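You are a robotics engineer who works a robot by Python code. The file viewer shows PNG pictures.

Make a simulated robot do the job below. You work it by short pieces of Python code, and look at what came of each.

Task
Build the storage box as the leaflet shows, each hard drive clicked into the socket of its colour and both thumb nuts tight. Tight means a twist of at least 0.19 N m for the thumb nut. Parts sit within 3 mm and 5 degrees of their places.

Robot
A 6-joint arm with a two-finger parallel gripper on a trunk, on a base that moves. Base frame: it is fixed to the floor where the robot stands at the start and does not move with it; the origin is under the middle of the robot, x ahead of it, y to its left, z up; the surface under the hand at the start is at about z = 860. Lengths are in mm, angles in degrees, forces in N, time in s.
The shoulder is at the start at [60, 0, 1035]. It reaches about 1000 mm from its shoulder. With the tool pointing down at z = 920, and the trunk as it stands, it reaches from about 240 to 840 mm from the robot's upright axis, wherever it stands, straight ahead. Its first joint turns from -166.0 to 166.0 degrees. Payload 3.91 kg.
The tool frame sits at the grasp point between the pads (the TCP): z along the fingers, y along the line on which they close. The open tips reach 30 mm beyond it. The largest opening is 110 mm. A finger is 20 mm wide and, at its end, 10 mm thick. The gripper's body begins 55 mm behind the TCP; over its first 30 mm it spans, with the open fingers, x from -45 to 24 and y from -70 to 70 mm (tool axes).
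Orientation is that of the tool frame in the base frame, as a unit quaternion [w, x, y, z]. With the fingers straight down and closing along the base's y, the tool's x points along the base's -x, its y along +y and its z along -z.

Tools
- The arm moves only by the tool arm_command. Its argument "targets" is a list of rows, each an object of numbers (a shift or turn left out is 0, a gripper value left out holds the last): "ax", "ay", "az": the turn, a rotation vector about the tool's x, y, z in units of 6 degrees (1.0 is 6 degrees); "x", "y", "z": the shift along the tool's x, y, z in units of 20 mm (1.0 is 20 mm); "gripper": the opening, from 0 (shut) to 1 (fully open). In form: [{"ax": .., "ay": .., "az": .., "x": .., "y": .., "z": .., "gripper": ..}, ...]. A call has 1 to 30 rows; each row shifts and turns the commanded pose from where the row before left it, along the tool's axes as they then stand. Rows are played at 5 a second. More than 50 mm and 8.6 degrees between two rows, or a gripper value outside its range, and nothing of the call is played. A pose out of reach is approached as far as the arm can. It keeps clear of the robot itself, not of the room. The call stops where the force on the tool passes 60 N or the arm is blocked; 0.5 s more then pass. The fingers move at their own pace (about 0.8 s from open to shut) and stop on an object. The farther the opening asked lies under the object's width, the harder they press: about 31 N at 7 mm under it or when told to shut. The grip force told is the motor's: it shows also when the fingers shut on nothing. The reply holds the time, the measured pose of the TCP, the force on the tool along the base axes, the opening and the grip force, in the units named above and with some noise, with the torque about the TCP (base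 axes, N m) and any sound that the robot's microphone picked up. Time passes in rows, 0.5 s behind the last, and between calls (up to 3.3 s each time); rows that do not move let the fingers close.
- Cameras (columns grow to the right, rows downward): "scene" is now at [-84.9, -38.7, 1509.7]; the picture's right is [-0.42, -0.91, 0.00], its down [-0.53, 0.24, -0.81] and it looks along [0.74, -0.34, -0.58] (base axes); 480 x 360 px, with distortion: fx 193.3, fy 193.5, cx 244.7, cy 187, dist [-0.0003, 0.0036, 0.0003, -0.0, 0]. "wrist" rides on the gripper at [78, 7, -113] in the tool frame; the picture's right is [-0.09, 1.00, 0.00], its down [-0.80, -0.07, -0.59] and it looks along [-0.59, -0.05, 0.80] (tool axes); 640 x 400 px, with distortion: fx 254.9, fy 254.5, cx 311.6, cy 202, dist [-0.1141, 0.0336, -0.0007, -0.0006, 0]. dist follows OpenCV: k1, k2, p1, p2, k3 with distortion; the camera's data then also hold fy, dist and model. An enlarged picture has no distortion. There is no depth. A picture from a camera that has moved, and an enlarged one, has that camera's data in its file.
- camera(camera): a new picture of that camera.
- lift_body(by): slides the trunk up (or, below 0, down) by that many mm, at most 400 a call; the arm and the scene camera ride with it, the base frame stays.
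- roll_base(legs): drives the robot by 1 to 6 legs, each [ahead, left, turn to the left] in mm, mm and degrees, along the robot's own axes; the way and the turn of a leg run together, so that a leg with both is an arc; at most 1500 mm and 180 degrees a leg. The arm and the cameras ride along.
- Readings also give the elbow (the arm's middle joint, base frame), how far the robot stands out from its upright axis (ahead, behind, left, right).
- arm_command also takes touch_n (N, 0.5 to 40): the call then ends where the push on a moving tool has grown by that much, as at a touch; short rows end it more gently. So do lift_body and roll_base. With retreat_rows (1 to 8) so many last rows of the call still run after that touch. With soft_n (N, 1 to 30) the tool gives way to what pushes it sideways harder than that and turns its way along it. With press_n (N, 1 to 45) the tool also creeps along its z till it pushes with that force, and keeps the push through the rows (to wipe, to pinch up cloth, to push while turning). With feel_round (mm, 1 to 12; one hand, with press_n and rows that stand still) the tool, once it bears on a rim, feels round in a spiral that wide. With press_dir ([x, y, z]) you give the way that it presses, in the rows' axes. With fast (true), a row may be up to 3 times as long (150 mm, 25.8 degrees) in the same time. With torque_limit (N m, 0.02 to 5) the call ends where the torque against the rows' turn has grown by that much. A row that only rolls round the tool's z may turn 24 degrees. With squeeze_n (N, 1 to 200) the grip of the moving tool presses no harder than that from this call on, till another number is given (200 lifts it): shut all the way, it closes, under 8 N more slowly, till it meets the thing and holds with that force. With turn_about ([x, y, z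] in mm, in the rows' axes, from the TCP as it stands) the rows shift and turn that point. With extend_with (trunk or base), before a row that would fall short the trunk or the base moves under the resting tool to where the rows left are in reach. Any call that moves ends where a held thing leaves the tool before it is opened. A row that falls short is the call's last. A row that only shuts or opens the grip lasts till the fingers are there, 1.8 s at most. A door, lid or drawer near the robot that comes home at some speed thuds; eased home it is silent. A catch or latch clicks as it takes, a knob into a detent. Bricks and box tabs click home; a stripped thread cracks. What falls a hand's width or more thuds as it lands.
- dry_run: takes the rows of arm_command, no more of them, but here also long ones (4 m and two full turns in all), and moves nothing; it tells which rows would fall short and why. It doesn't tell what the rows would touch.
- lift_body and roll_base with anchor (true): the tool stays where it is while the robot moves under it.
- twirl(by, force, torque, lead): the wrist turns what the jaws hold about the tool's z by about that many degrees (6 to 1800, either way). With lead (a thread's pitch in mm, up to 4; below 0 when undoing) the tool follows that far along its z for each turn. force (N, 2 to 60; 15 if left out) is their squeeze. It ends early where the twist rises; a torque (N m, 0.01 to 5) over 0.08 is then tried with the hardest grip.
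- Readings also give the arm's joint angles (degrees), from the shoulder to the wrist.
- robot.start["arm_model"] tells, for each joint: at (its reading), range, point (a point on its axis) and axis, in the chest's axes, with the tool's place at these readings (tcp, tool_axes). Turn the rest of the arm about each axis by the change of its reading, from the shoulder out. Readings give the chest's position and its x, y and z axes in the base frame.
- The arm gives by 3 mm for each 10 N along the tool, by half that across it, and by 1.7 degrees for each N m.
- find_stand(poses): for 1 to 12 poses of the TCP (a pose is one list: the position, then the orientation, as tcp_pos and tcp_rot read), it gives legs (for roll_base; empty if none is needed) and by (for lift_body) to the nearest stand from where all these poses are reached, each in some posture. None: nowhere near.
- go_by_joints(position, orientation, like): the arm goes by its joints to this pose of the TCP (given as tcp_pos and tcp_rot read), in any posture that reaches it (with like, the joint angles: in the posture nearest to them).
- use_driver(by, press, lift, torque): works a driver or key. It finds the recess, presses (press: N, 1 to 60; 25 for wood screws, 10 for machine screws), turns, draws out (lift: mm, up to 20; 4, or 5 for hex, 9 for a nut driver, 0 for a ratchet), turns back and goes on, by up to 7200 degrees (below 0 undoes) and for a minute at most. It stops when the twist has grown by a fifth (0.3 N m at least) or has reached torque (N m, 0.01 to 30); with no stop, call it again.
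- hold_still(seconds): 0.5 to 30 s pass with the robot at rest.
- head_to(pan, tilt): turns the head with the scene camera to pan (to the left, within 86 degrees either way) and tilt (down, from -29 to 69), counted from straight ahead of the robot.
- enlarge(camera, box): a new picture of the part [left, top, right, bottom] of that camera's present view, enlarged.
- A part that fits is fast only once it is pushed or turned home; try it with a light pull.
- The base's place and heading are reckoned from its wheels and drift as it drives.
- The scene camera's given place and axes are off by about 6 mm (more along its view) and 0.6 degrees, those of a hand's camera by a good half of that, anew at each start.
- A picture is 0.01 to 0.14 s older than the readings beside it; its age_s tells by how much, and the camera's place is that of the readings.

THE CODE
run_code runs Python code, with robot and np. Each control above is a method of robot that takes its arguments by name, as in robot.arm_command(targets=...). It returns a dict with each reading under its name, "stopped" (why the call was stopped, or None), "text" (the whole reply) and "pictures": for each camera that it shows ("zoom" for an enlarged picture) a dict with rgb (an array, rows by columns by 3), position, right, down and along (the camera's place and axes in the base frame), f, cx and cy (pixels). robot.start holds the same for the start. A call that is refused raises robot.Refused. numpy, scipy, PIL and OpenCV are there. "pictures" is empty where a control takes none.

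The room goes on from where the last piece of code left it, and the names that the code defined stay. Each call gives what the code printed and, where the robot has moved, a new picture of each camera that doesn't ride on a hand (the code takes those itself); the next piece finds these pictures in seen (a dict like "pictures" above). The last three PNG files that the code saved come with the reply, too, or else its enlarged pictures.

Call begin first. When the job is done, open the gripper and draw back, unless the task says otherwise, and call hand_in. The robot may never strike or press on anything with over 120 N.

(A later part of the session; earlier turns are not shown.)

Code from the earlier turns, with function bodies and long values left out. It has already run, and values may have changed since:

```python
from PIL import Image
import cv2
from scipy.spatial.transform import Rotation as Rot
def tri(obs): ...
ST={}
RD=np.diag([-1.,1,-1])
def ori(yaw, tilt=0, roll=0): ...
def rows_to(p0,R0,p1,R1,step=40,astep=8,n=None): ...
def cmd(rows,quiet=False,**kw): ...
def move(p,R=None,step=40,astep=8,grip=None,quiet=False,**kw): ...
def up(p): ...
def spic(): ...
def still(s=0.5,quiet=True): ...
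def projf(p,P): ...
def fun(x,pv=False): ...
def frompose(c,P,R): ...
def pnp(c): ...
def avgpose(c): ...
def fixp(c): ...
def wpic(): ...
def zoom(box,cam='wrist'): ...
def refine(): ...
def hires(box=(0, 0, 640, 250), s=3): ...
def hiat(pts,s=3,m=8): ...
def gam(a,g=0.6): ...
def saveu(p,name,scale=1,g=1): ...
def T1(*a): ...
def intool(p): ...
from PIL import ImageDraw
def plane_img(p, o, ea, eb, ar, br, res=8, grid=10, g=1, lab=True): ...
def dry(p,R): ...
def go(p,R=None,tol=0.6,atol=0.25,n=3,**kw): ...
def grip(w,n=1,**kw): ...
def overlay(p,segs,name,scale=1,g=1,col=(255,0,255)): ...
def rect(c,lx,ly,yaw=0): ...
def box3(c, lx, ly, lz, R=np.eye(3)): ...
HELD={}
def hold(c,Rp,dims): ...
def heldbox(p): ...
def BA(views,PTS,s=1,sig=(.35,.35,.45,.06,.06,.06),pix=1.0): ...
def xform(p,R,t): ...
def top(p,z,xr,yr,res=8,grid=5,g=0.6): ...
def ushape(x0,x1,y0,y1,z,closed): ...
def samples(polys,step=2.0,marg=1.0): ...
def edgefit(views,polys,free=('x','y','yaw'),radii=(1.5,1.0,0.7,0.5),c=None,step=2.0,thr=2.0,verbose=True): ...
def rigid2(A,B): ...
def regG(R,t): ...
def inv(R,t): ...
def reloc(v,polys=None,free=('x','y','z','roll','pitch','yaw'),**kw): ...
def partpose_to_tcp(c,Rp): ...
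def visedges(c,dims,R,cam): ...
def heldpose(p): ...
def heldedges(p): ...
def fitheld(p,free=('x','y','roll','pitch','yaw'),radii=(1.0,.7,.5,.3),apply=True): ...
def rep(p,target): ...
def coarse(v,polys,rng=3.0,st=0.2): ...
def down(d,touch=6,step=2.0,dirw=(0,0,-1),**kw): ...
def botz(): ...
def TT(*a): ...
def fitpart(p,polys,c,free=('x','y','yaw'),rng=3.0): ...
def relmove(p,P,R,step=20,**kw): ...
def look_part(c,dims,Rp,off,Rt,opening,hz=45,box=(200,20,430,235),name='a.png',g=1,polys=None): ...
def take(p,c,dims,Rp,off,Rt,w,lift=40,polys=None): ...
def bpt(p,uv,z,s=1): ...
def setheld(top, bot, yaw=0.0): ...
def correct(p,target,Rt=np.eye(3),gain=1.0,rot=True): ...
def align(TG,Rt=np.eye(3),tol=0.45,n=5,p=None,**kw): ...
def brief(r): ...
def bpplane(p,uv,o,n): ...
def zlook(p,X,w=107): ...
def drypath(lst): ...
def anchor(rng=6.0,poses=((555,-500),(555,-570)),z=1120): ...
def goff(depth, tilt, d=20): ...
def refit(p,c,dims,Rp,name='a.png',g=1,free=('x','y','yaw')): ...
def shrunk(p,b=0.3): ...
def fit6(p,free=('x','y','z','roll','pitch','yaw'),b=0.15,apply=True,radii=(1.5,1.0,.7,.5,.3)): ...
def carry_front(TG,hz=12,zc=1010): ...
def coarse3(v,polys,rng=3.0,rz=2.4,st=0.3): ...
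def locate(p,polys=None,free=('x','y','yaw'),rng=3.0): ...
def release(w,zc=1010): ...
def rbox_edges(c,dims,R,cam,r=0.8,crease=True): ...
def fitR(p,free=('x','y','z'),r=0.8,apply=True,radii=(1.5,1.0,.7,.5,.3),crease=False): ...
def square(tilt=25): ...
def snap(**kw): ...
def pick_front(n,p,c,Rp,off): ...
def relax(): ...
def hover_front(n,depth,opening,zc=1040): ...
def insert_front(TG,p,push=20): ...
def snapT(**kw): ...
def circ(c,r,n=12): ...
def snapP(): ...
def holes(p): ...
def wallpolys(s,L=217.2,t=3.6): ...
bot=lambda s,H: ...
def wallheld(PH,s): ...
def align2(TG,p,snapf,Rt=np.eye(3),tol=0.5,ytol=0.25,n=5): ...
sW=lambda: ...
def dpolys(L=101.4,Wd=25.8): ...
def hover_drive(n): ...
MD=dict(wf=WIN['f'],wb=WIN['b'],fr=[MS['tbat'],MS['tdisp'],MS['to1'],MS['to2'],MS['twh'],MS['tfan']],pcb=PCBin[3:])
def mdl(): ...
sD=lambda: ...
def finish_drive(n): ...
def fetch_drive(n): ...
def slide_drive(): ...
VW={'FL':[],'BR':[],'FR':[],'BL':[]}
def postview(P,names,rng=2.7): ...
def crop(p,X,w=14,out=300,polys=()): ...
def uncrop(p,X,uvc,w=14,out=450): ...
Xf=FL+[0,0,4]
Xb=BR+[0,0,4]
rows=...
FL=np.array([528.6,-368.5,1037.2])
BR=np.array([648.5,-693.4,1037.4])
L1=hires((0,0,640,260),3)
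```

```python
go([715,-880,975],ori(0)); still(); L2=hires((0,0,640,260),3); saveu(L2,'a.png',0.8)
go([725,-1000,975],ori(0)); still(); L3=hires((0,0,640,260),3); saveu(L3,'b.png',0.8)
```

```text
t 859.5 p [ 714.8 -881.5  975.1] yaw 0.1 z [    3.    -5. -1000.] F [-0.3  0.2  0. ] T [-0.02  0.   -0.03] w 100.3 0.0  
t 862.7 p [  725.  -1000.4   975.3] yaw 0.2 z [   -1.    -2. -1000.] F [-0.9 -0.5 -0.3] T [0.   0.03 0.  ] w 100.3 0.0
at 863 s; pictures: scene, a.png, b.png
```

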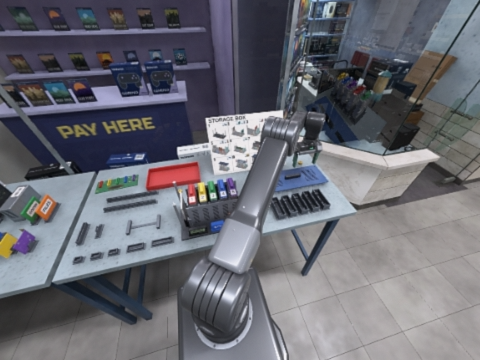

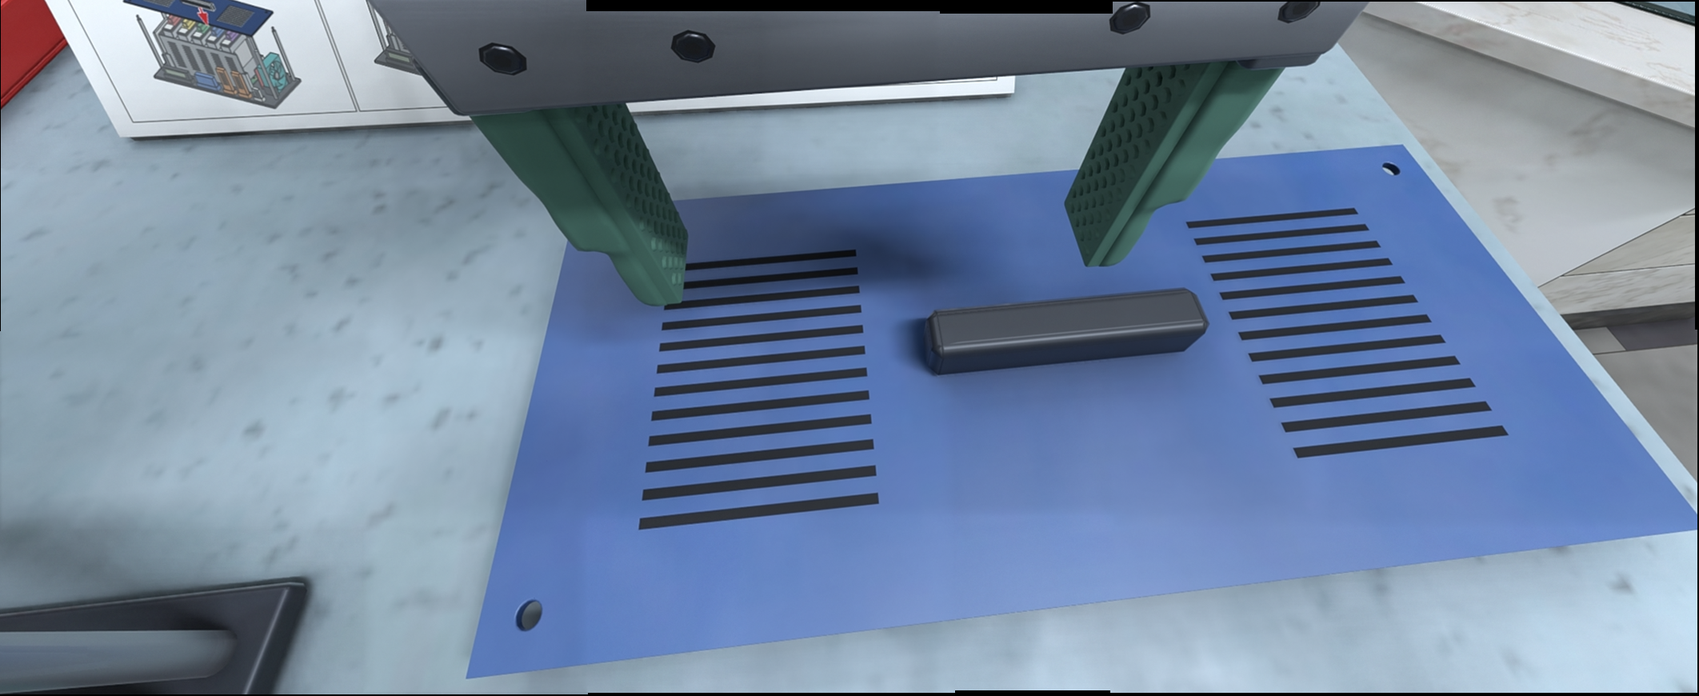

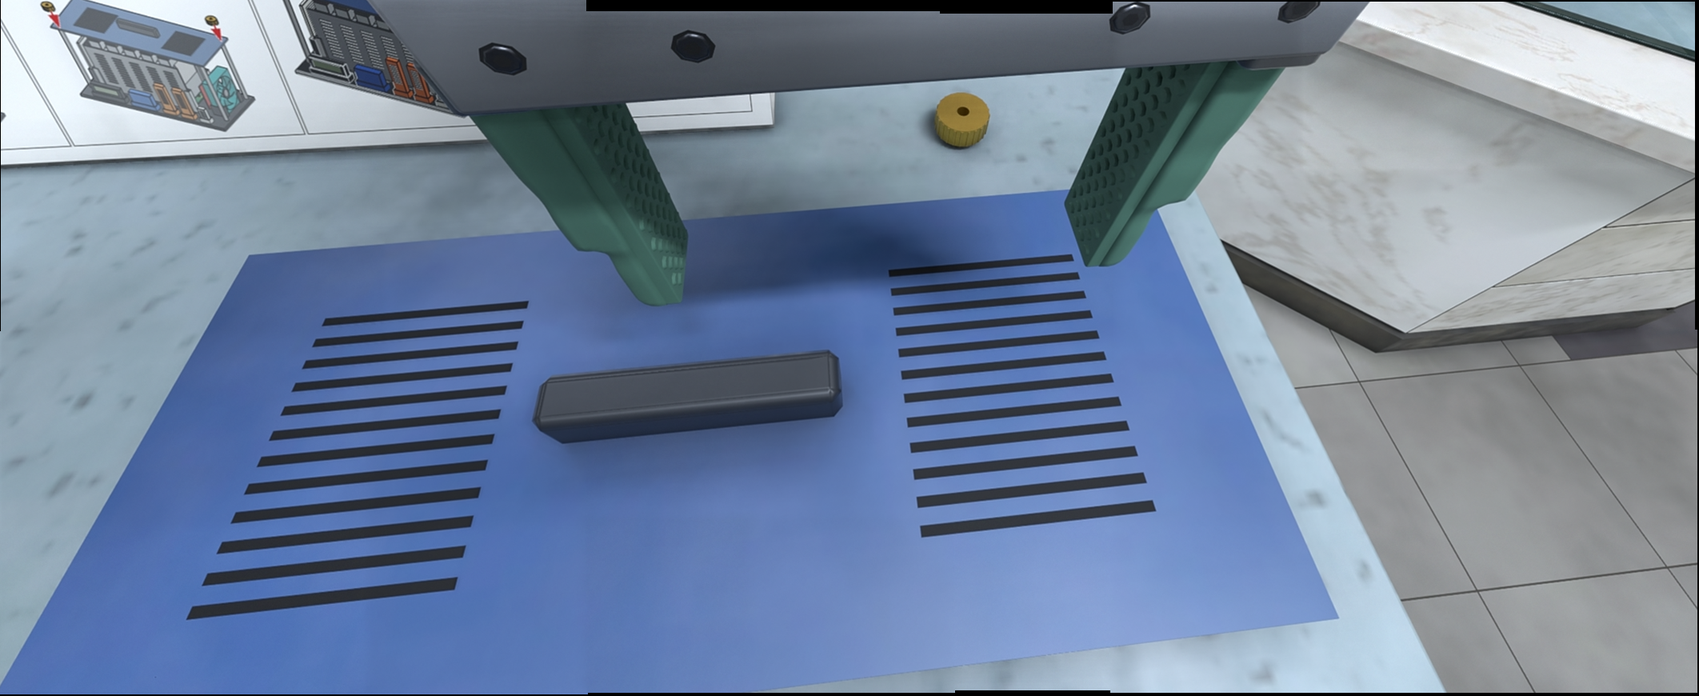

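```python
s=0.8
print('vent L front-left'); a=TT(L1,(460,493),s,L2,(639,529),s,L3,(187,619),s)
print('vent L front-right'); b=TT(L1,(680,471),s,L2,(879,503),s,L3,(455,589),s)
print('vent R fl'); c=TT(L1,(1069,432),s,L2,(1297,457),s,L3,(922,537),s)
print('vent R fr'); d=TT(L1,(1268,411),s,L2,(1508,434),s,L3,(1156,511),s)
print('vent R bl'); e=TT(L1,(1012,218),s,L2,(1186,222),s,L3,(889,270),s)
print('corner FL'); TT(L1,(286,622),s,L2,(466,678),s)
print('corner FR'); TT(L1,(1432,495),s,L3,(1339,618),s)
print('corner BL'); TT(L1,(447,205),s,L3,(249,255),s)
print('corner BR'); TT(L1,(1231,145),s,L2,(1403,145),s)
print('hole FL'); TT(L1,(350,568),s,L2,(528.5,615),s)
print('hole BR'); TT(L1,(1214,168),s,L2,(1390.5,169),s)
print('handle'); TT(L1,(745,299),s,L2,(934,312),s,L3,(547,380),s); TT(L1,(982,279),s,L2,(1190,290),s,L3,(829,352),s)
print('nut2'); N2=TT(L1,(1057.5,84),s,L3,(963,111),s)
zl=np.mean([a[2],b[2],c[2],d[2],e[2]]); print(zl)
im=top(L2,zl,(610,790),(-760,-1130),res=4,grid=10,g=0.8); (im if hasattr(im,'save') else Image.fromarray(im)).save('a.png')
```

```text
vent L front-left
[ 666.  -806.1  880.6] [[0.9, 1.4], [-0.2, -0.7], [-0.9, -1.0]]
vent L front-right
[ 666.1 -876.1  880.5] [[0.1, 1.9], [0.1, -0.9], [-0.3, -1.3]]
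vent R fl
[  666.5 -1006.7   879.7] [[-0.8, 2.6], [0.5, -1.9], [0.4, -1.0]]
vent R fr
[  666.7 -1076.7   880.1] [[-0.4, 2.1], [0.2, -1.8], [0.2, -0.6]]
vent R bl
[  752.1 -1006.7   879.8] [[0.2, 2.4], [0.2, -1.2], [-0.4, -1.5]]
corner FL
[ 636.5 -764.7  877.8] [[-0.7, 0.9], [0.6, -1.1]]
corner FR
[  637.3 -1120.    875. ] [[0.5, 0.3], [-0.5, -0.5]]
corner BL
[ 780.2 -766.   880.6] [[0.5, 1.3], [-0.6, -1.5]]
corner BR
[  780.9 -1116.3   879.8] [[-0.0, 1.2], [0.0, -1.3]]
hole FL
[ 648.6 -777.6  877.6] [[-0.6, 0.9], [0.5, -1.1]]
hole BR
[  768.9 -1102.7   880.1] [[0.0, 1.5], [-0.0, -1.6]]
handle
[ 715.2 -898.7  900.9] [[1.0, 1.7], [-0.5, -1.6], [-0.9, -0.2]]
[ 715.3 -983.4  901.1] [[-0.3, 2.7], [0.8, -0.6], [-0.2, -2.6]]
nut2
[  833.2 -1050.7   873. ] [[0.5, 1.5], [-0.5, -1.6]]
880.1452870785928
at 863 s; pictures: a.png
```

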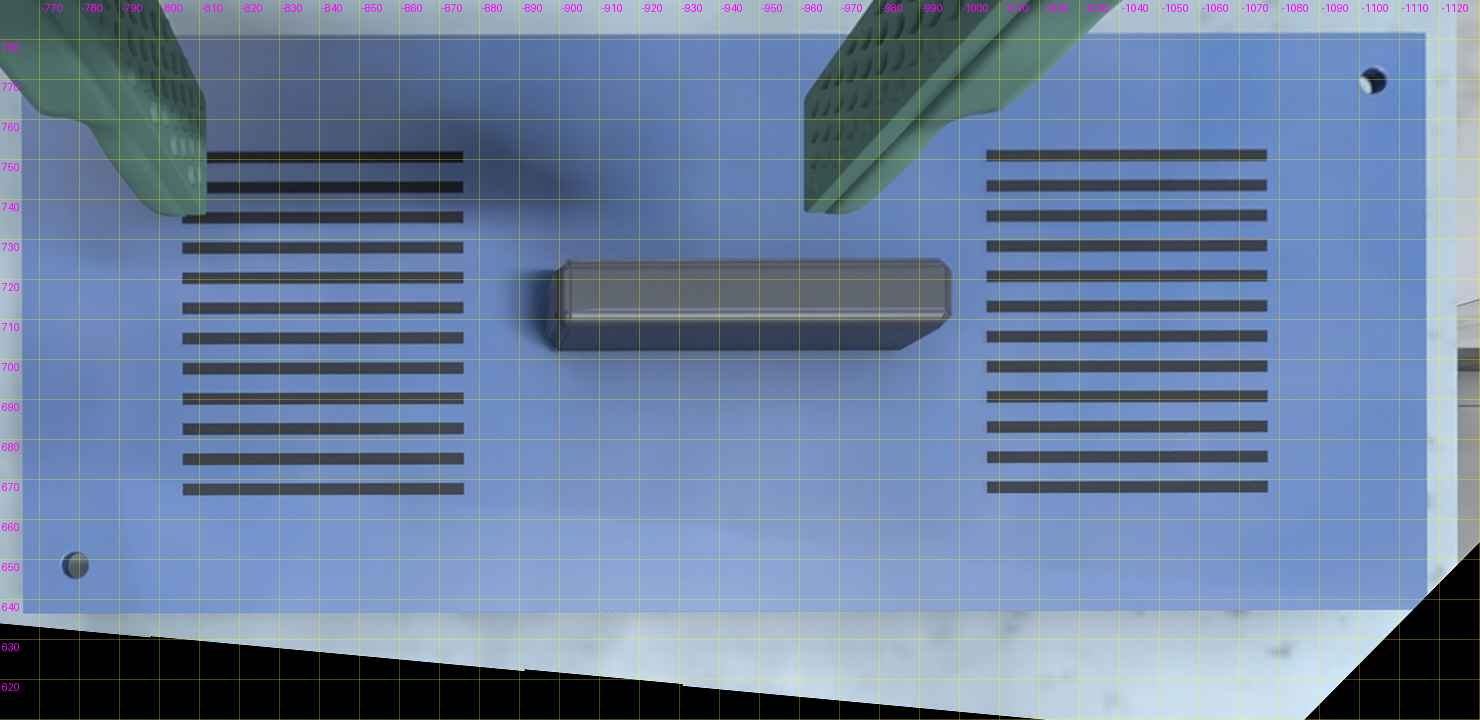

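```python
def lidmodel(hx=60.1,hy=162.5):
    pl=[]
    for sy in (-1,1):
        for i in range(12):
            pl.append(rect([-41.55+i*83.1/11,sy*100.5,0],2.8,70))
    return pl
LV=lidmodel(); LE=[rect([0,0,0],144.2,351)]; LH=[circ([-60.1,162.5,0],3.5,16),circ([60.1,-162.5,0],3.5,16)]
Lc=np.array([709.2,-941.2,880.1])
R,t,x=edgefit([L1,L2,L3],[np.array(q)+Lc for q in LV],('x','y','z','yaw','roll','pitch'),c=Lc)
R,t,x=edgefit([L1,L2,L3],[np.array(q)+Lc for q in LV],('x','y','z','yaw'),c=Lc); Lc=R@Lc+t; LR=R; print(Lc)
go([Lc[0],Lc[1],945],ori(0.1),grip=108); still()
p=hires((0,0,640,260),3)
pl=[np.array(q)@LR.T+Lc for q in LV]; R,t=fitpart(p,pl,Lc,rng=2.5); Lc2=R@Lc+t; LR2=R@LR; print(Lc2,np.degrees(Rot.from_matrix(LR2).as_rotvec()))
overlay(p,[np.array(q)@LR2.T+Lc2 for q in LV+LE+LH+[rect([0,0,21],14,90)]],'a.png',0.9)
pl_=p
```

```text
fit {'x': 0.47, 'y': 0.2, 'z': -0.56, 'yaw': 0.15, 'roll': 0.05, 'pitch': -0.23} n 3601 / 5328 med 0.06
fit {'x': 0.38, 'y': -0.1, 'z': -0.26, 'yaw': 0.13} n 3630 / 5328 med 0.05
[ 709.58 -941.3   879.84]
t 866.3 p [ 710.2 -941.4  945. ] yaw 0.1 z [    3.    -1. -1000.] F [-1.1  0.5 -0.4] T [-0.    0.01 -0.02] w 108.1 0.1  
fit {'x': 0.01, 'y': -0.1, 'yaw': -0.05} n 1919 / 2304 med 0.05
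coarse [-0.1  1.1  0. ] 5.37 5.15
[ 709.49 -940.3   879.84] [0.   0.   0.08]
at 867 s; pictures: scene, a.png
```

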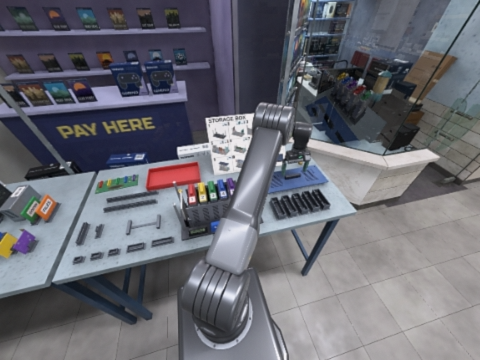

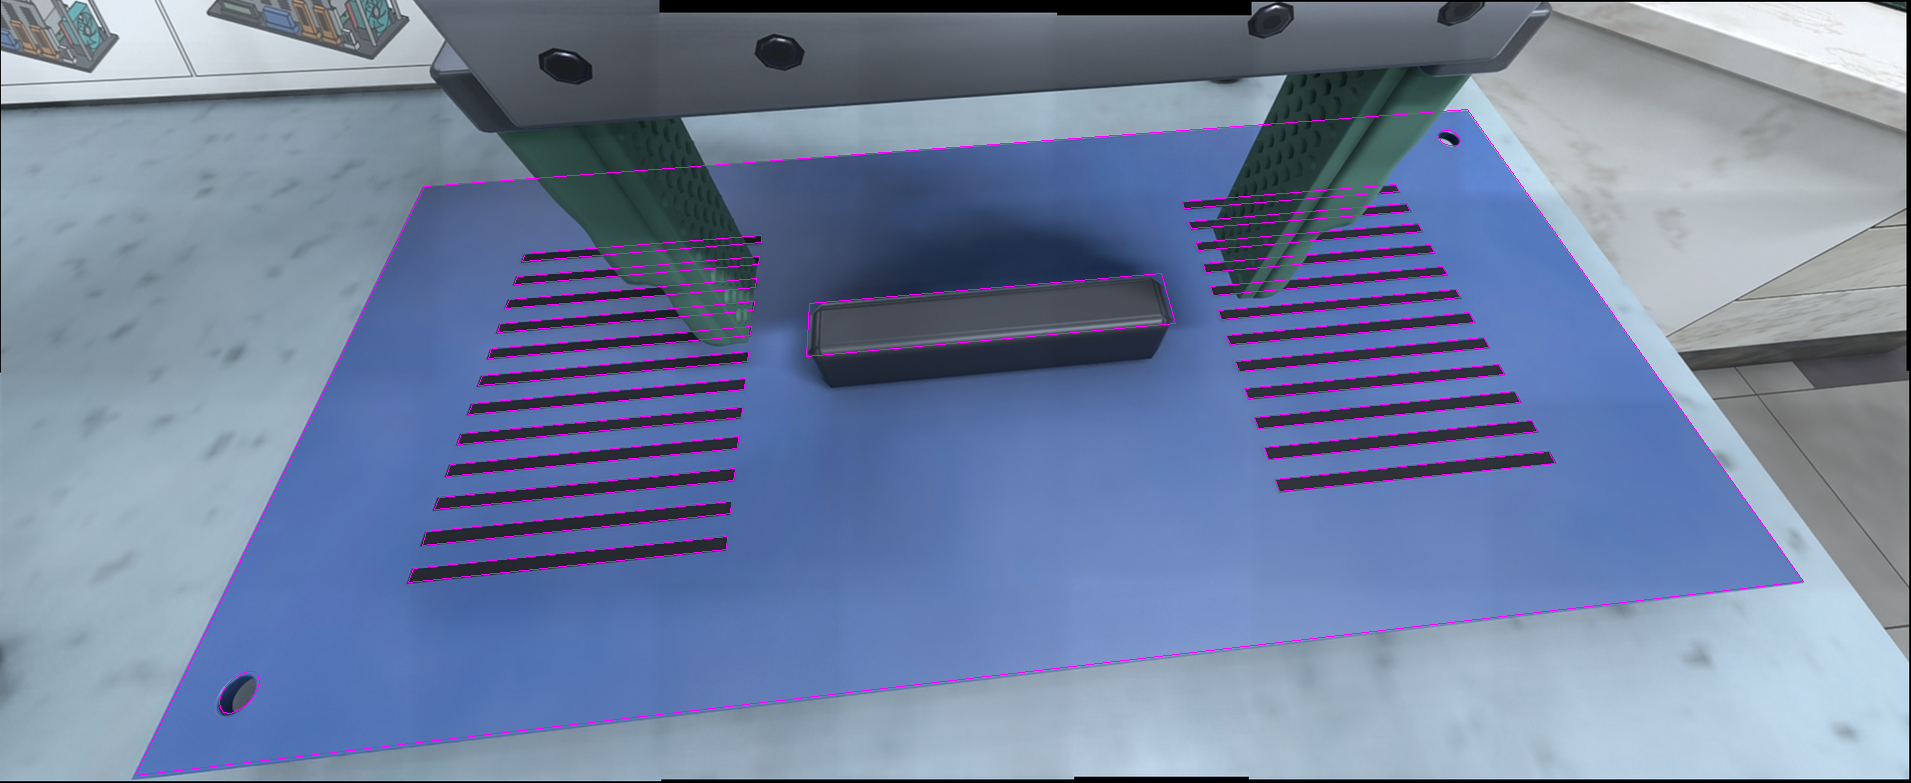

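```python
R,t,x=edgefit([pl_],[np.array(q)@LR2.T+Lc2 for q in LV+LE],('x','y','z','yaw'),radii=(.6,.4),c=Lc2); Lc3=R@Lc2+t; LR3=R@LR2; print(Lc3)
r=relmove(pl_,Lc3+[0.5,0,32],LR3@RD,step=10,touch_n=6)
if not r['stopped']:
    grip(95,quiet=True); grip(0,n=2); HELD['polys']=LV+LE; hold(Lc3,LR3,(144,351,3))
    r=down(40,touch=15,step=3,dirw=(0,0,1)); still(quiet=False)
    p=hires((0,0,640,260),3); c,R=heldpose(p); d,s1,s2=coarse3(p,heldedges(p),2.7); print(d,s1,s2); HELD['c']=HELD['c']+p['tR'].T@d
    fitheld(p,('x','y','z','roll','pitch','yaw')); c,R=heldpose(p); print(HELD['c'],np.degrees(Rot.from_matrix(R).as_rotvec()))
    overlay(p,[np.array(q)@R.T+c for q in LV+LE+LH],'a.png',0.9)
```

```text
fit {'x': -0.11, 'y': 0.31, 'z': 0.24, 'yaw': 0.0} n 1936 / 2265 med 0.07
[ 709.38 -939.99  880.08]
t 868.4 p [ 710.3 -940.   910.7] yaw 0.1 z [    2.    -2. -1000.] F [0.2 0.4 0.5] T [ 0.   -0.   -0.01] w 108.1 0.1  
t 870.1 p [ 709.1 -939.6  911.7] yaw 0.1 z [    2.    -2. -1000.] F [-0.3  0.6 -0.2] T [ 0.39 -0.17  0.06] w 89.8 30.9  ['mean force: [-0.33, -0.07, 0.53]']
held [ 0.1  -0.79 31.41]
t 873.4 p [ 709.8 -939.1  952.2] yaw -0.1 z [   -1.    -8. -1000.] F [ 1.  -0.7 -3.3] T [0.   0.02 0.02] w 89.8 31.0  
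t 874.0 p [ 710.1 -938.9  952.3] yaw 0.1 z [   -1.    -8. -1000.] F [ 0.5 -0.3 -2.6] T [ 0.06 -0.03 -0.01] w 89.8 30.9  ['mean force: [0.17, 0.07, -3.17]']
[-0.3  1.2  0.6] 4.559782208518842 4.2832002716862165
fit {'x': 0.03, 'y': -0.06, 'z': -0.24, 'roll': 0.03, 'pitch': 0.12, 'yaw': 0.02} n 2368 / 2964 med 0.05
[ 0.37  0.35 31.04] [-0.33  0.28  0.11]
at 874 s; pictures: scene, a.png
```

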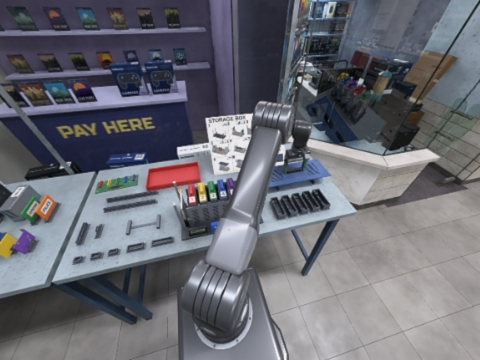

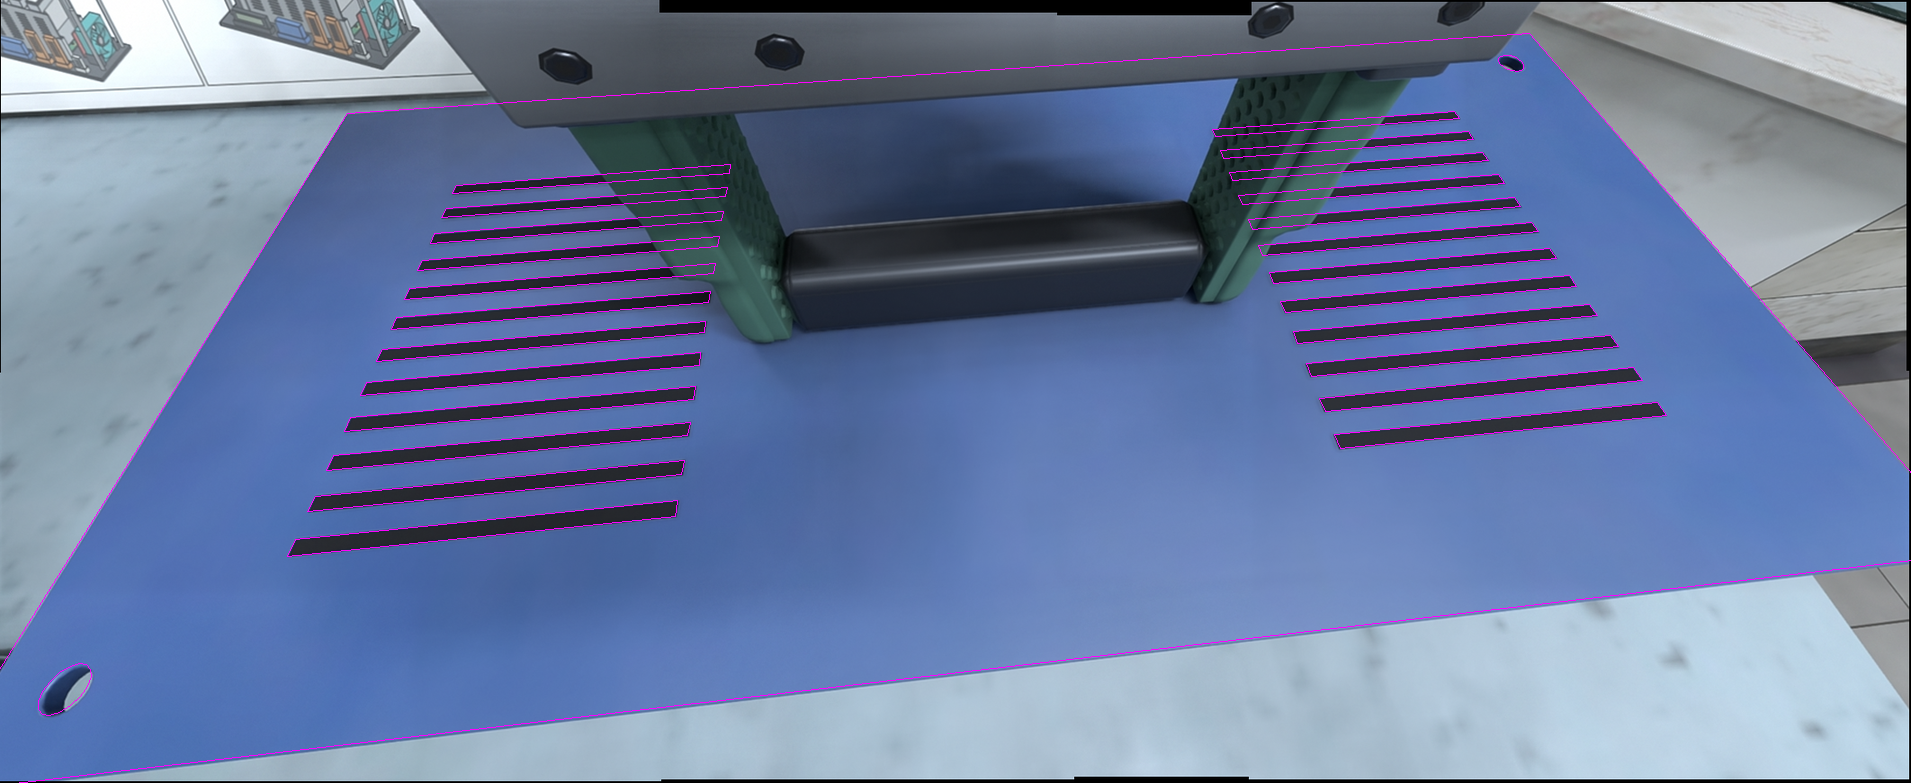

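```python
move([705,-940,1125],ori(0),step=20,quiet=True); move([640,-620,1125],ori(0),step=25); still()
z=robot.enlarge(camera='scene',box=[255,150,335,210])['pictures']['zoom']['rgb']; Image.fromarray(z).resize((960,720),Image.LANCZOS).save('a.png')
p=wpic(); saveu(p,'b.png',2)
```

```text
t 879.5 p [ 639.3 -618.1 1127.2] yaw 0.1 z [    2.    -2. -1000.] F [ 0.9 -0.5 -3.2] T [ 0.04  0.02 -0.02] w 89.8 30.9
at 880 s; pictures: scene, a.png, b.png
```

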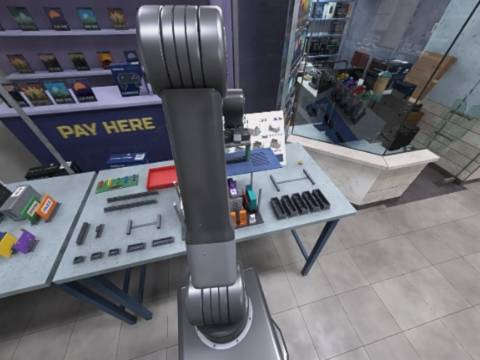

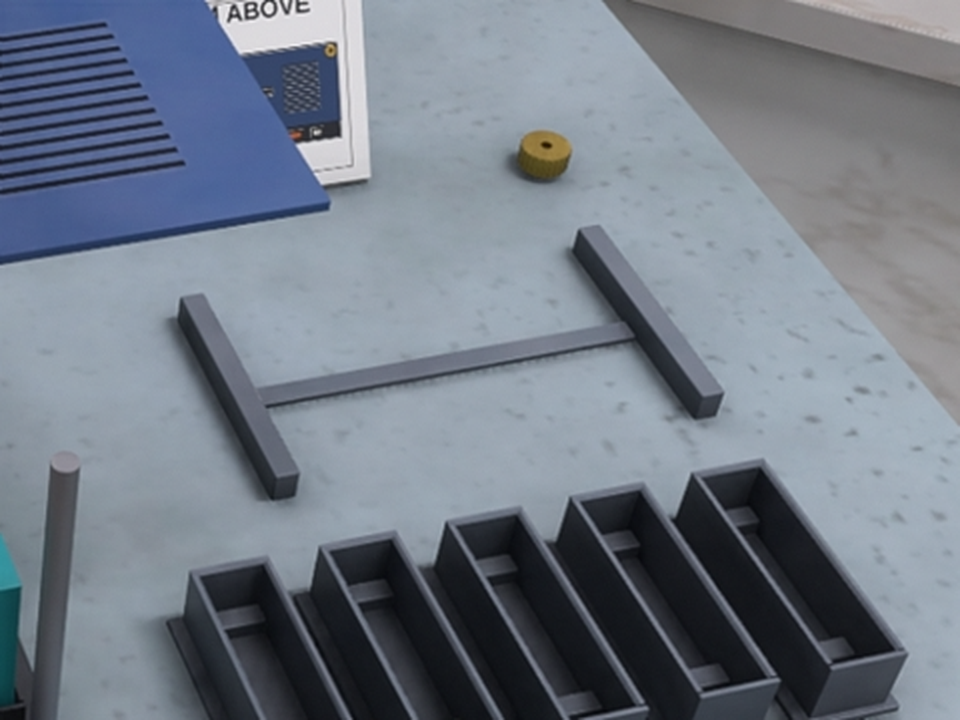

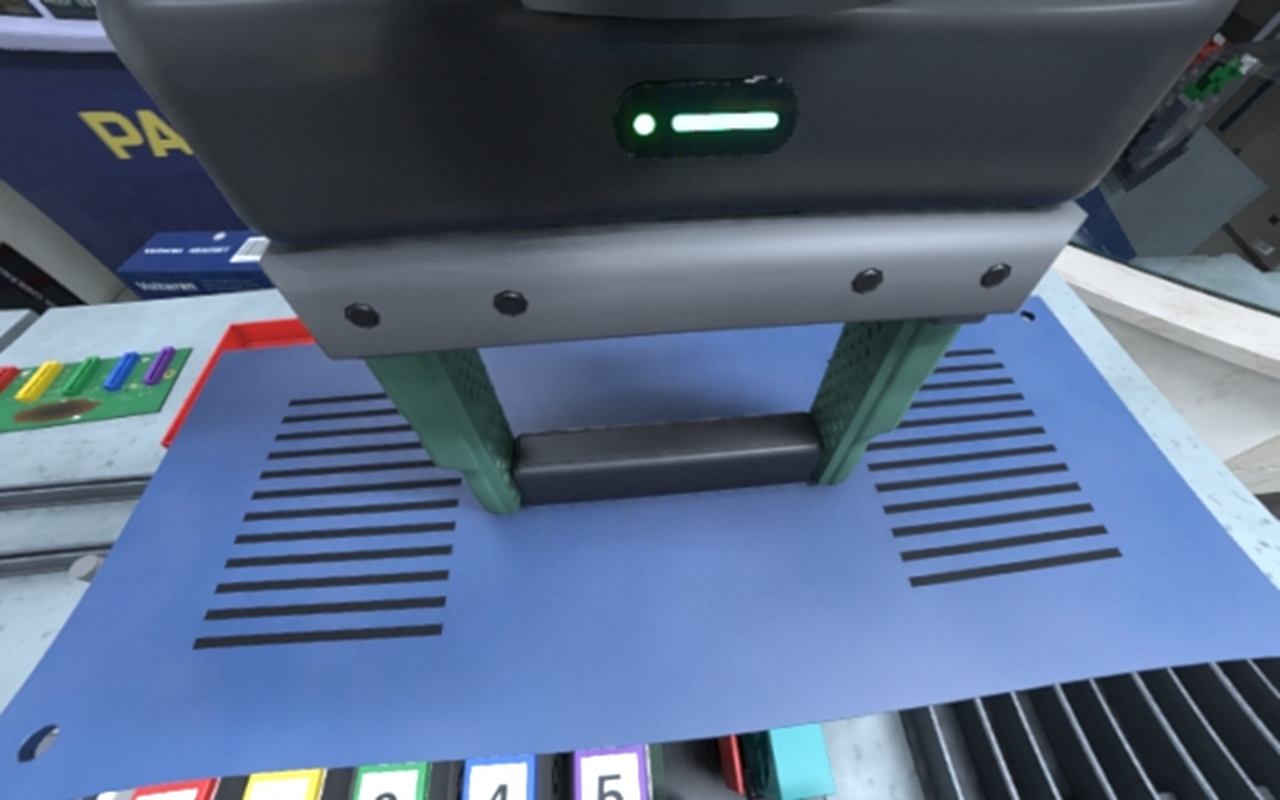

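```python
LC=(FL+BR)/2; print(LC, [np.array(q).mean(0).round(1) for q in MD['fr']])
P,Rr=partpose_to_tcp([LC[0],LC[1],1068],np.eye(3))
move(P+[0,0,25],Rr,step=25,quiet=True); go(P,Rr,step=8,touch_n=6); still()
p=hires((0,0,640,260),3); fitheld(p,('x','y','z','roll','pitch','yaw'),radii=(.7,.5,.3)); c,R=heldpose(p); print(c,np.degrees(Rot.from_matrix(R).as_rotvec()))
overlay(p,[np.array(q)@R.T+c for q in LH]+MD['fr']+[circ(FL+[0,0,11.3],1.5),circ(BR+[0,0,11.3],1.5)],'a.png',0.9)
```

```text
[ 588.55 -530.95 1037.3 ] [array([ 498.8, -514.8,  911.4]), array([ 499. , -433.7,  907.4]), array([ 499.2, -573.8,  953.4]), array([ 499.2, -616.8,  953.4]), array([ 499.2, -659.1,  911.4]), array([ 579.1, -676.9,  963.4])]
t 885.4 p [ 588.8 -531.4 1099.8] yaw -0.0 z [    4.     1. -1000.] F [-0.8  0.1 -3.1] T [ 0.03 -0.01  0.04] w 89.8 31.0  
fit {'x': 0.04, 'y': -0.09, 'z': -0.05, 'roll': 0.02, 'pitch': -0.03, 'yaw': 0.0} n 2299 / 2964 med 0.05
[ 588.65 -531.15 1068.75] [ 0.13 -0.12  0.03]
at 886 s; pictures: scene, a.png
```

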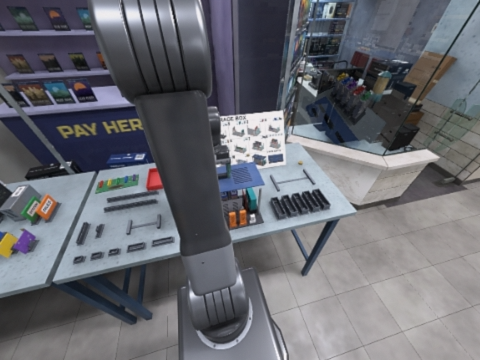

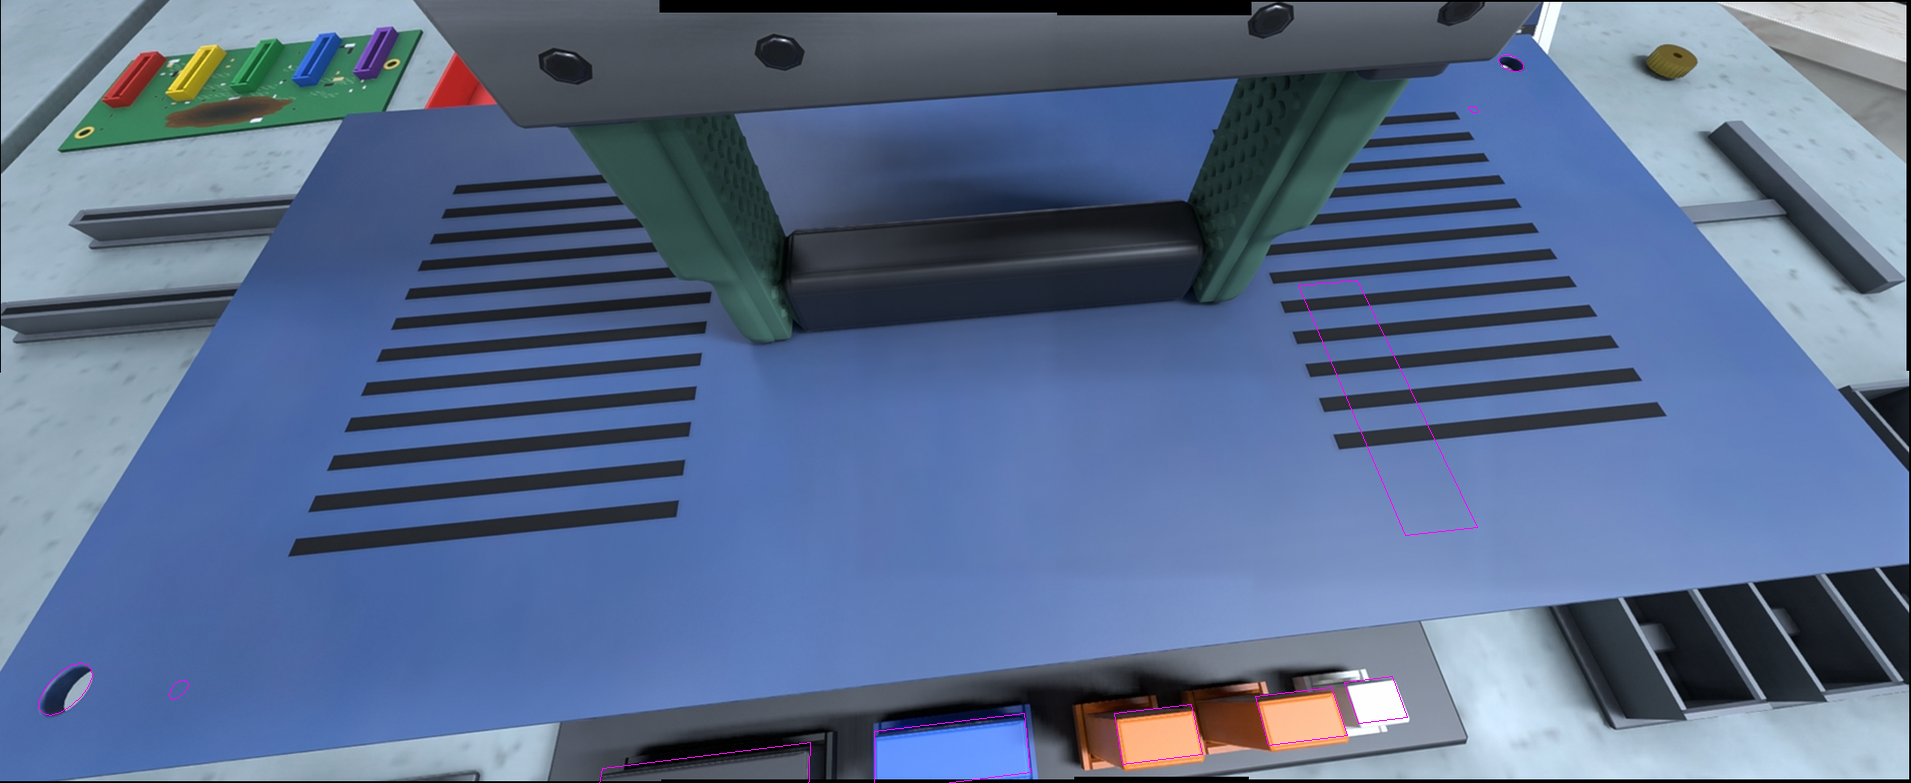

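```python
FRp=MD['fr'][:5]
def sL():
    p=hires((100,0,560,110),4); R,t,x=edgefit([p],FRp,('x','y','yaw'),radii=(1.5,1,.7,.5),c=LC); q=xform(p,R.T,-R.T@t); return q
P,Rr=partpose_to_tcp([LC[0],LC[1],1057],np.eye(3)); r=move(P,Rr,step=2,touch_n=3); still()
for i in range(2):
    p=sL(); c,R=heldpose(p); print(c.round(2),np.degrees(Rot.from_matrix(R).as_rotvec()),'FL err',(c+R@[-60.1,162.5,0]-FL).round(2),'BR err',(c+R@[60.1,-162.5,0]-BR).round(2))
overlay(p,FRp,'a.png',1)
z1=zlook(p,FL+[0,0,15],107); z2=zlook(p,BR+[0,0,15],107)
Image.fromarray(np.hstack([crop(z1,FL+[0,0,17],14,450,[circ(FL+[0,0,11.3],1.5)]),crop(z2,BR+[0,0,17],14,450,[circ(BR+[0,0,11.3],1.5)])])).save('b.png')
s_=spic(); uv=projf(s_,BR+[0,0,10])[0]; z=robot.enlarge(camera='scene',box=[uv[0]-40,uv[1]-25,uv[0]+40,uv[1]+35])['pictures']['zoom']['rgb']; Image.fromarray(z).resize((960,720),Image.LANCZOS).save('c.png')
```

```text
t 887.7 p [ 590.5 -530.9 1087.8] yaw -0.3 z [    1.    -6. -1000.] F [-0.2 -0.1 -2.1] T [-0.01  0.02 -0.02] w 89.8 31.3  
fit {'x': -0.54, 'y': 0.27, 'yaw': 0.07} n 152 / 234 med 0.08
[ 590.59 -531.05 1057.57] [-0.22  0.06 -0.48] FL err [ 3.25  0.45 19.8 ] BR err [ 0.84 -0.64 20.74]
fit {'x': -0.54, 'y': 0.25, 'yaw': 0.08} n 152 / 234 med 0.07
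[ 590.59 -531.02 1057.57] [-0.22  0.06 -0.48] FL err [ 3.26  0.48 19.8 ] BR err [ 0.83 -0.62 20.74]
at 888 s; pictures: scene, b.png, c.png
```

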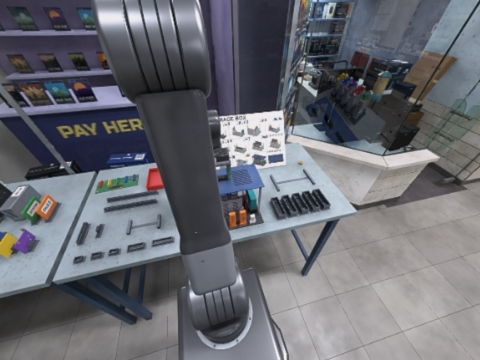

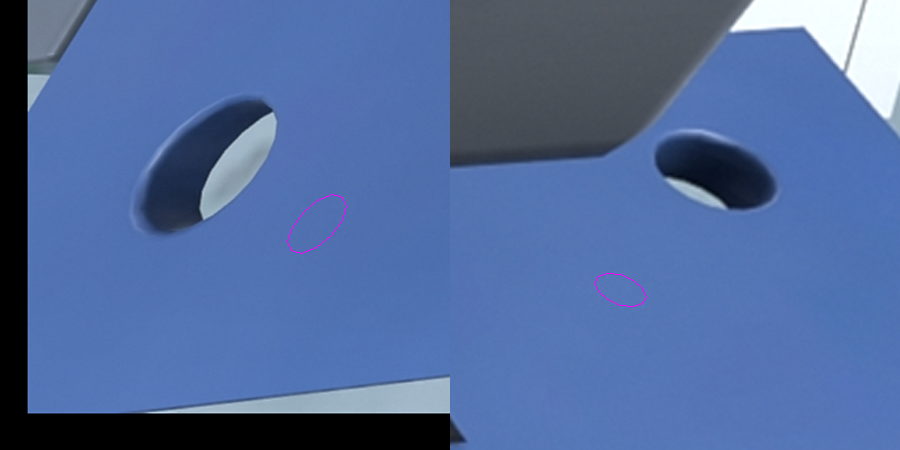

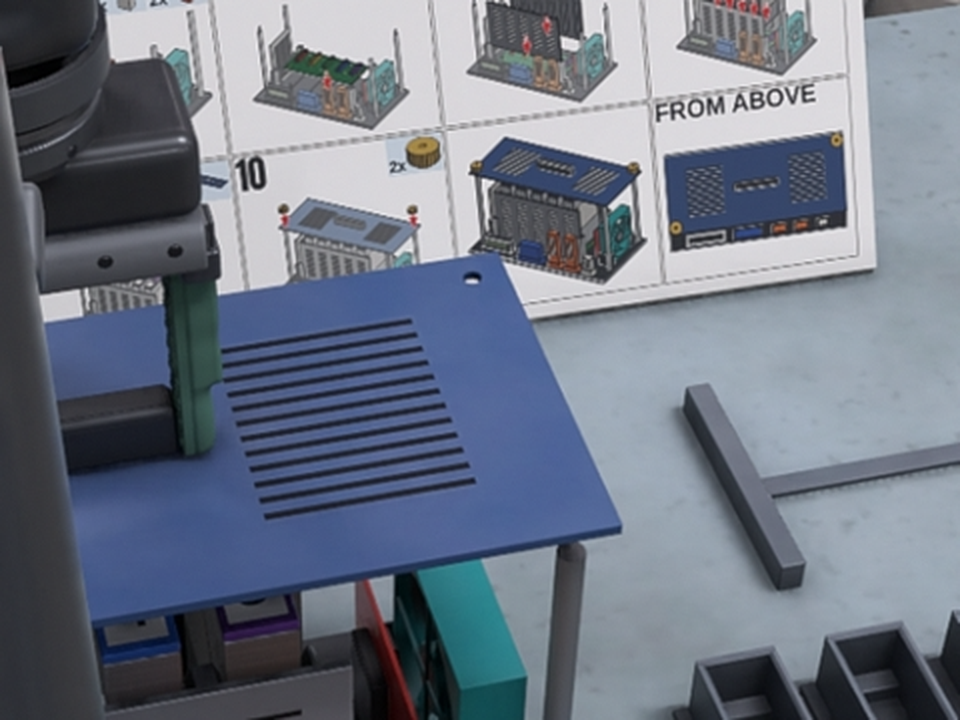

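```python
def lidrep(p):
    c,R=heldpose(p); rv=np.degrees(Rot.from_matrix(R).as_rotvec()); eF=c+R@[-60.1,162.5,0]-FL; eB=c+R@[60.1,-162.5,0]-BR
    print(c.round(2),rv.round(2),'FL err',eF.round(2),'BR err',eB.round(2)); return c,R,rv,eF,eB
def lidstep(p,z,g=0.8,**kw):
    c,R=heldpose(p); rv=-np.degrees(Rot.from_matrix(R).as_rotvec()); rv=np.where(np.abs(rv)>[0.35,0.4,0.08],rv*g,0); dR=Rot.from_rotvec(np.radians(rv)).as_matrix()
    d=np.array([LC[0],LC[1],z])-c; d[:2]*=g
    return cmd(rows_to(p['tcp'],p['tR'],c+d+dR@(p['tcp']-c),dR@p['tR'],step=2),quiet=True,**kw)
for z in (1056.5,1055.5,1054.8,1054.3):
    r=lidstep(p,z); p=sL(); c,R,rv,eF,eB=lidrep(p); print(ST['F'])
```

```text
fit {'x': -0.05, 'y': 0.04, 'yaw': -0.2} n 152 / 234 med 0.16
[ 588.52 -530.03 1057.  ] [-0.16  0.14  0.27] FL err [-0.93  0.69 19.49] BR err [ 0.87  1.16 19.92]
[ 0.37  0.93 -3.  ]
fit {'x': -0.77, 'y': -0.2, 'yaw': 0.1} n 147 / 234 med 0.11
[ 587.87 -531.61 1056.01] [-0.19  0.13 -0.02] FL err [-0.78 -0.59 18.42] BR err [-0.58 -0.73 19.01]
[-0.5   0.69 -3.3 ]
fit {'x': -0.15, 'y': -0.2, 'yaw': -0.3} n 144 / 234 med 0.16
[ 588.79 -530.4  1054.78] [-0.15  0.15  0.34] FL err [-0.86  0.24 17.31] BR err [ 1.35  0.86 17.65]
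[ 0.05 -0.19 -3.  ]
fit {'x': 0.01, 'y': -1.04, 'yaw': -0.15} n 148 / 234 med 0.11
[ 588.46 -530.29 1053.48] [-0.06  0.23 -0.06] FL err [-0.07  0.77 16.36] BR err [-0.11  0.54 16.  ]
[-1.4   0.55 -2.7 ]
at 891 s; pictures: scene, 2295_zoom.png, 2296_zoom.png, 2297_zoom.png
```

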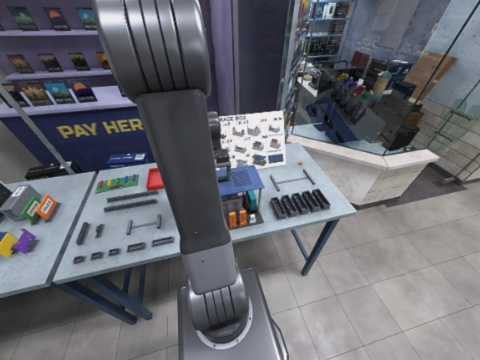

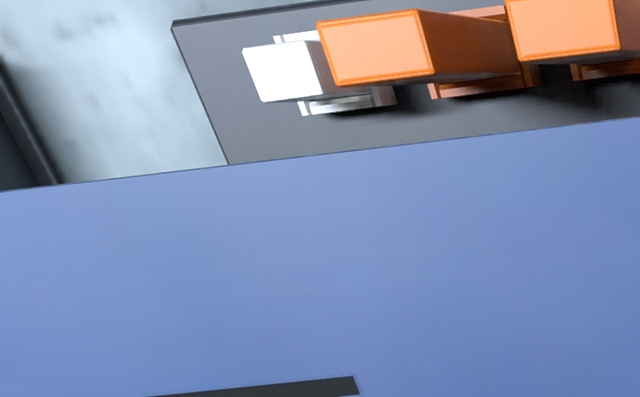

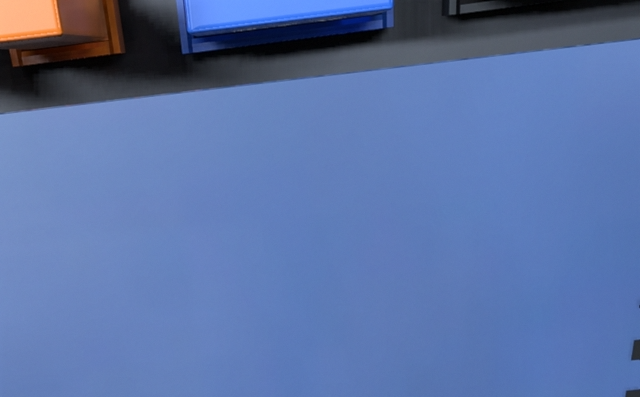

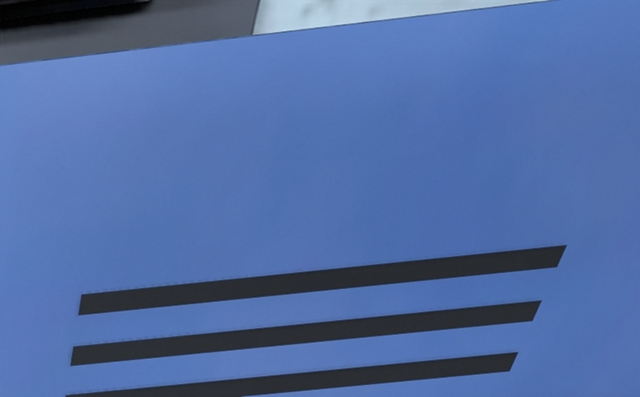

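```python
r=down(7,touch=3,step=1); still(quiet=False)
def holes(p):
    c,R=heldpose(p)
    z1=zlook(p,FL+[0,0,10],107); z2=zlook(p,BR+[0,0,10],107)
    Image.fromarray(np.hstack([crop(z1,FL+[0,0,10],14,450,[circ(FL+[0,0,11.3],1.5)]),crop(z2,BR+[0,0,10],14,450,[circ(BR+[0,0,11.3],1.5)])])).save('b.png')
p=sL(); lidrep(p); holes(p)
```

```text
t 892.1 p [ 589.5 -531.8 1078.8] yaw -0.1 z [    3.    -4. -1000.] F [-0.6 -0.5 -3.5] T [-0.03  0.01  0.12] w 89.8 31.0  
t 892.6 p [ 589.5 -531.8 1078.8] yaw -0.1 z [    3.    -4. -1000.] F [ 0.5  0.1 -3.1] T [-0.05 -0.02  0.12] w 89.8 30.7  ['mean force: [0.05, 0.3, -3.64]']
fit {'x': -0.34, 'y': -0.72, 'yaw': 0.15} n 159 / 234 med 0.07
[ 588.92 -530.98 1047.61] [-0.14  0.13 -0.29] FL err [ 1.03  0.32 10.15] BR err [-0.3  -0.38 10.47]
at 893 s; pictures: scene, b.png
```

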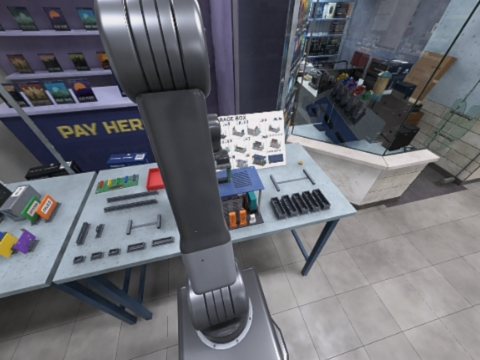

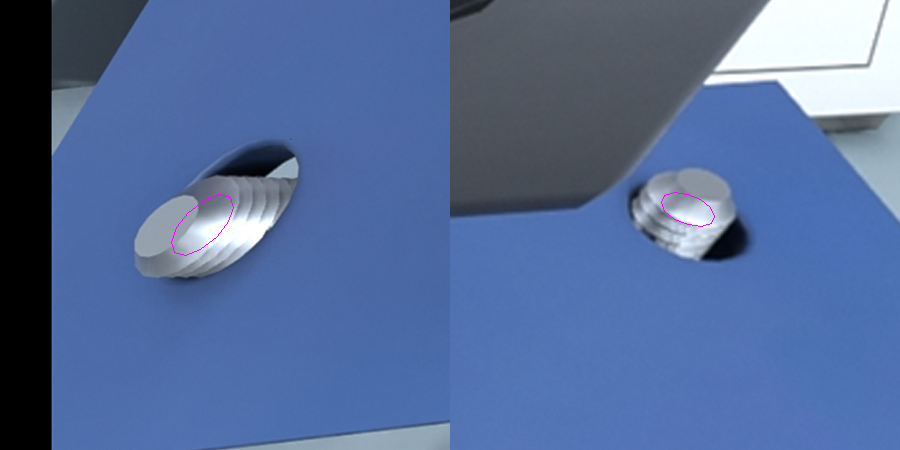

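```python
r=down(10,touch=6,step=1); still(quiet=False)
p=sL(); lidrep(p); holes(p)
```

```text
t 894.5 p [ 588.5 -531.1 1073.6] yaw -0.1 z [    3.    -4. -1000.] F [ 0.3  1.2 -2.3] T [ 0.08 -0.04  0.13] w 89.8 31.5 stopped in row 7: the force on the tool changed by as much as was aske 
t 895.1 p [ 588.5 -531.1 1073.6] yaw -0.1 z [    3.    -4. -1000.] F [ 1.   0.3 -3.5] T [0.04 0.   0.08] w 89.8 30.9  ['mean force: [-0.28, 0.19, -3.59]']
fit {'x': -0.38, 'y': 0.17, 'yaw': 0.18} n 158 / 234 med 0.08
[ 588.91 -530.71 1042.81] [-0.08  0.12 -0.31] FL err [1.1  0.62 5.51] BR err [-0.38 -0.13  5.52]
at 895 s; pictures: scene, b.png
```

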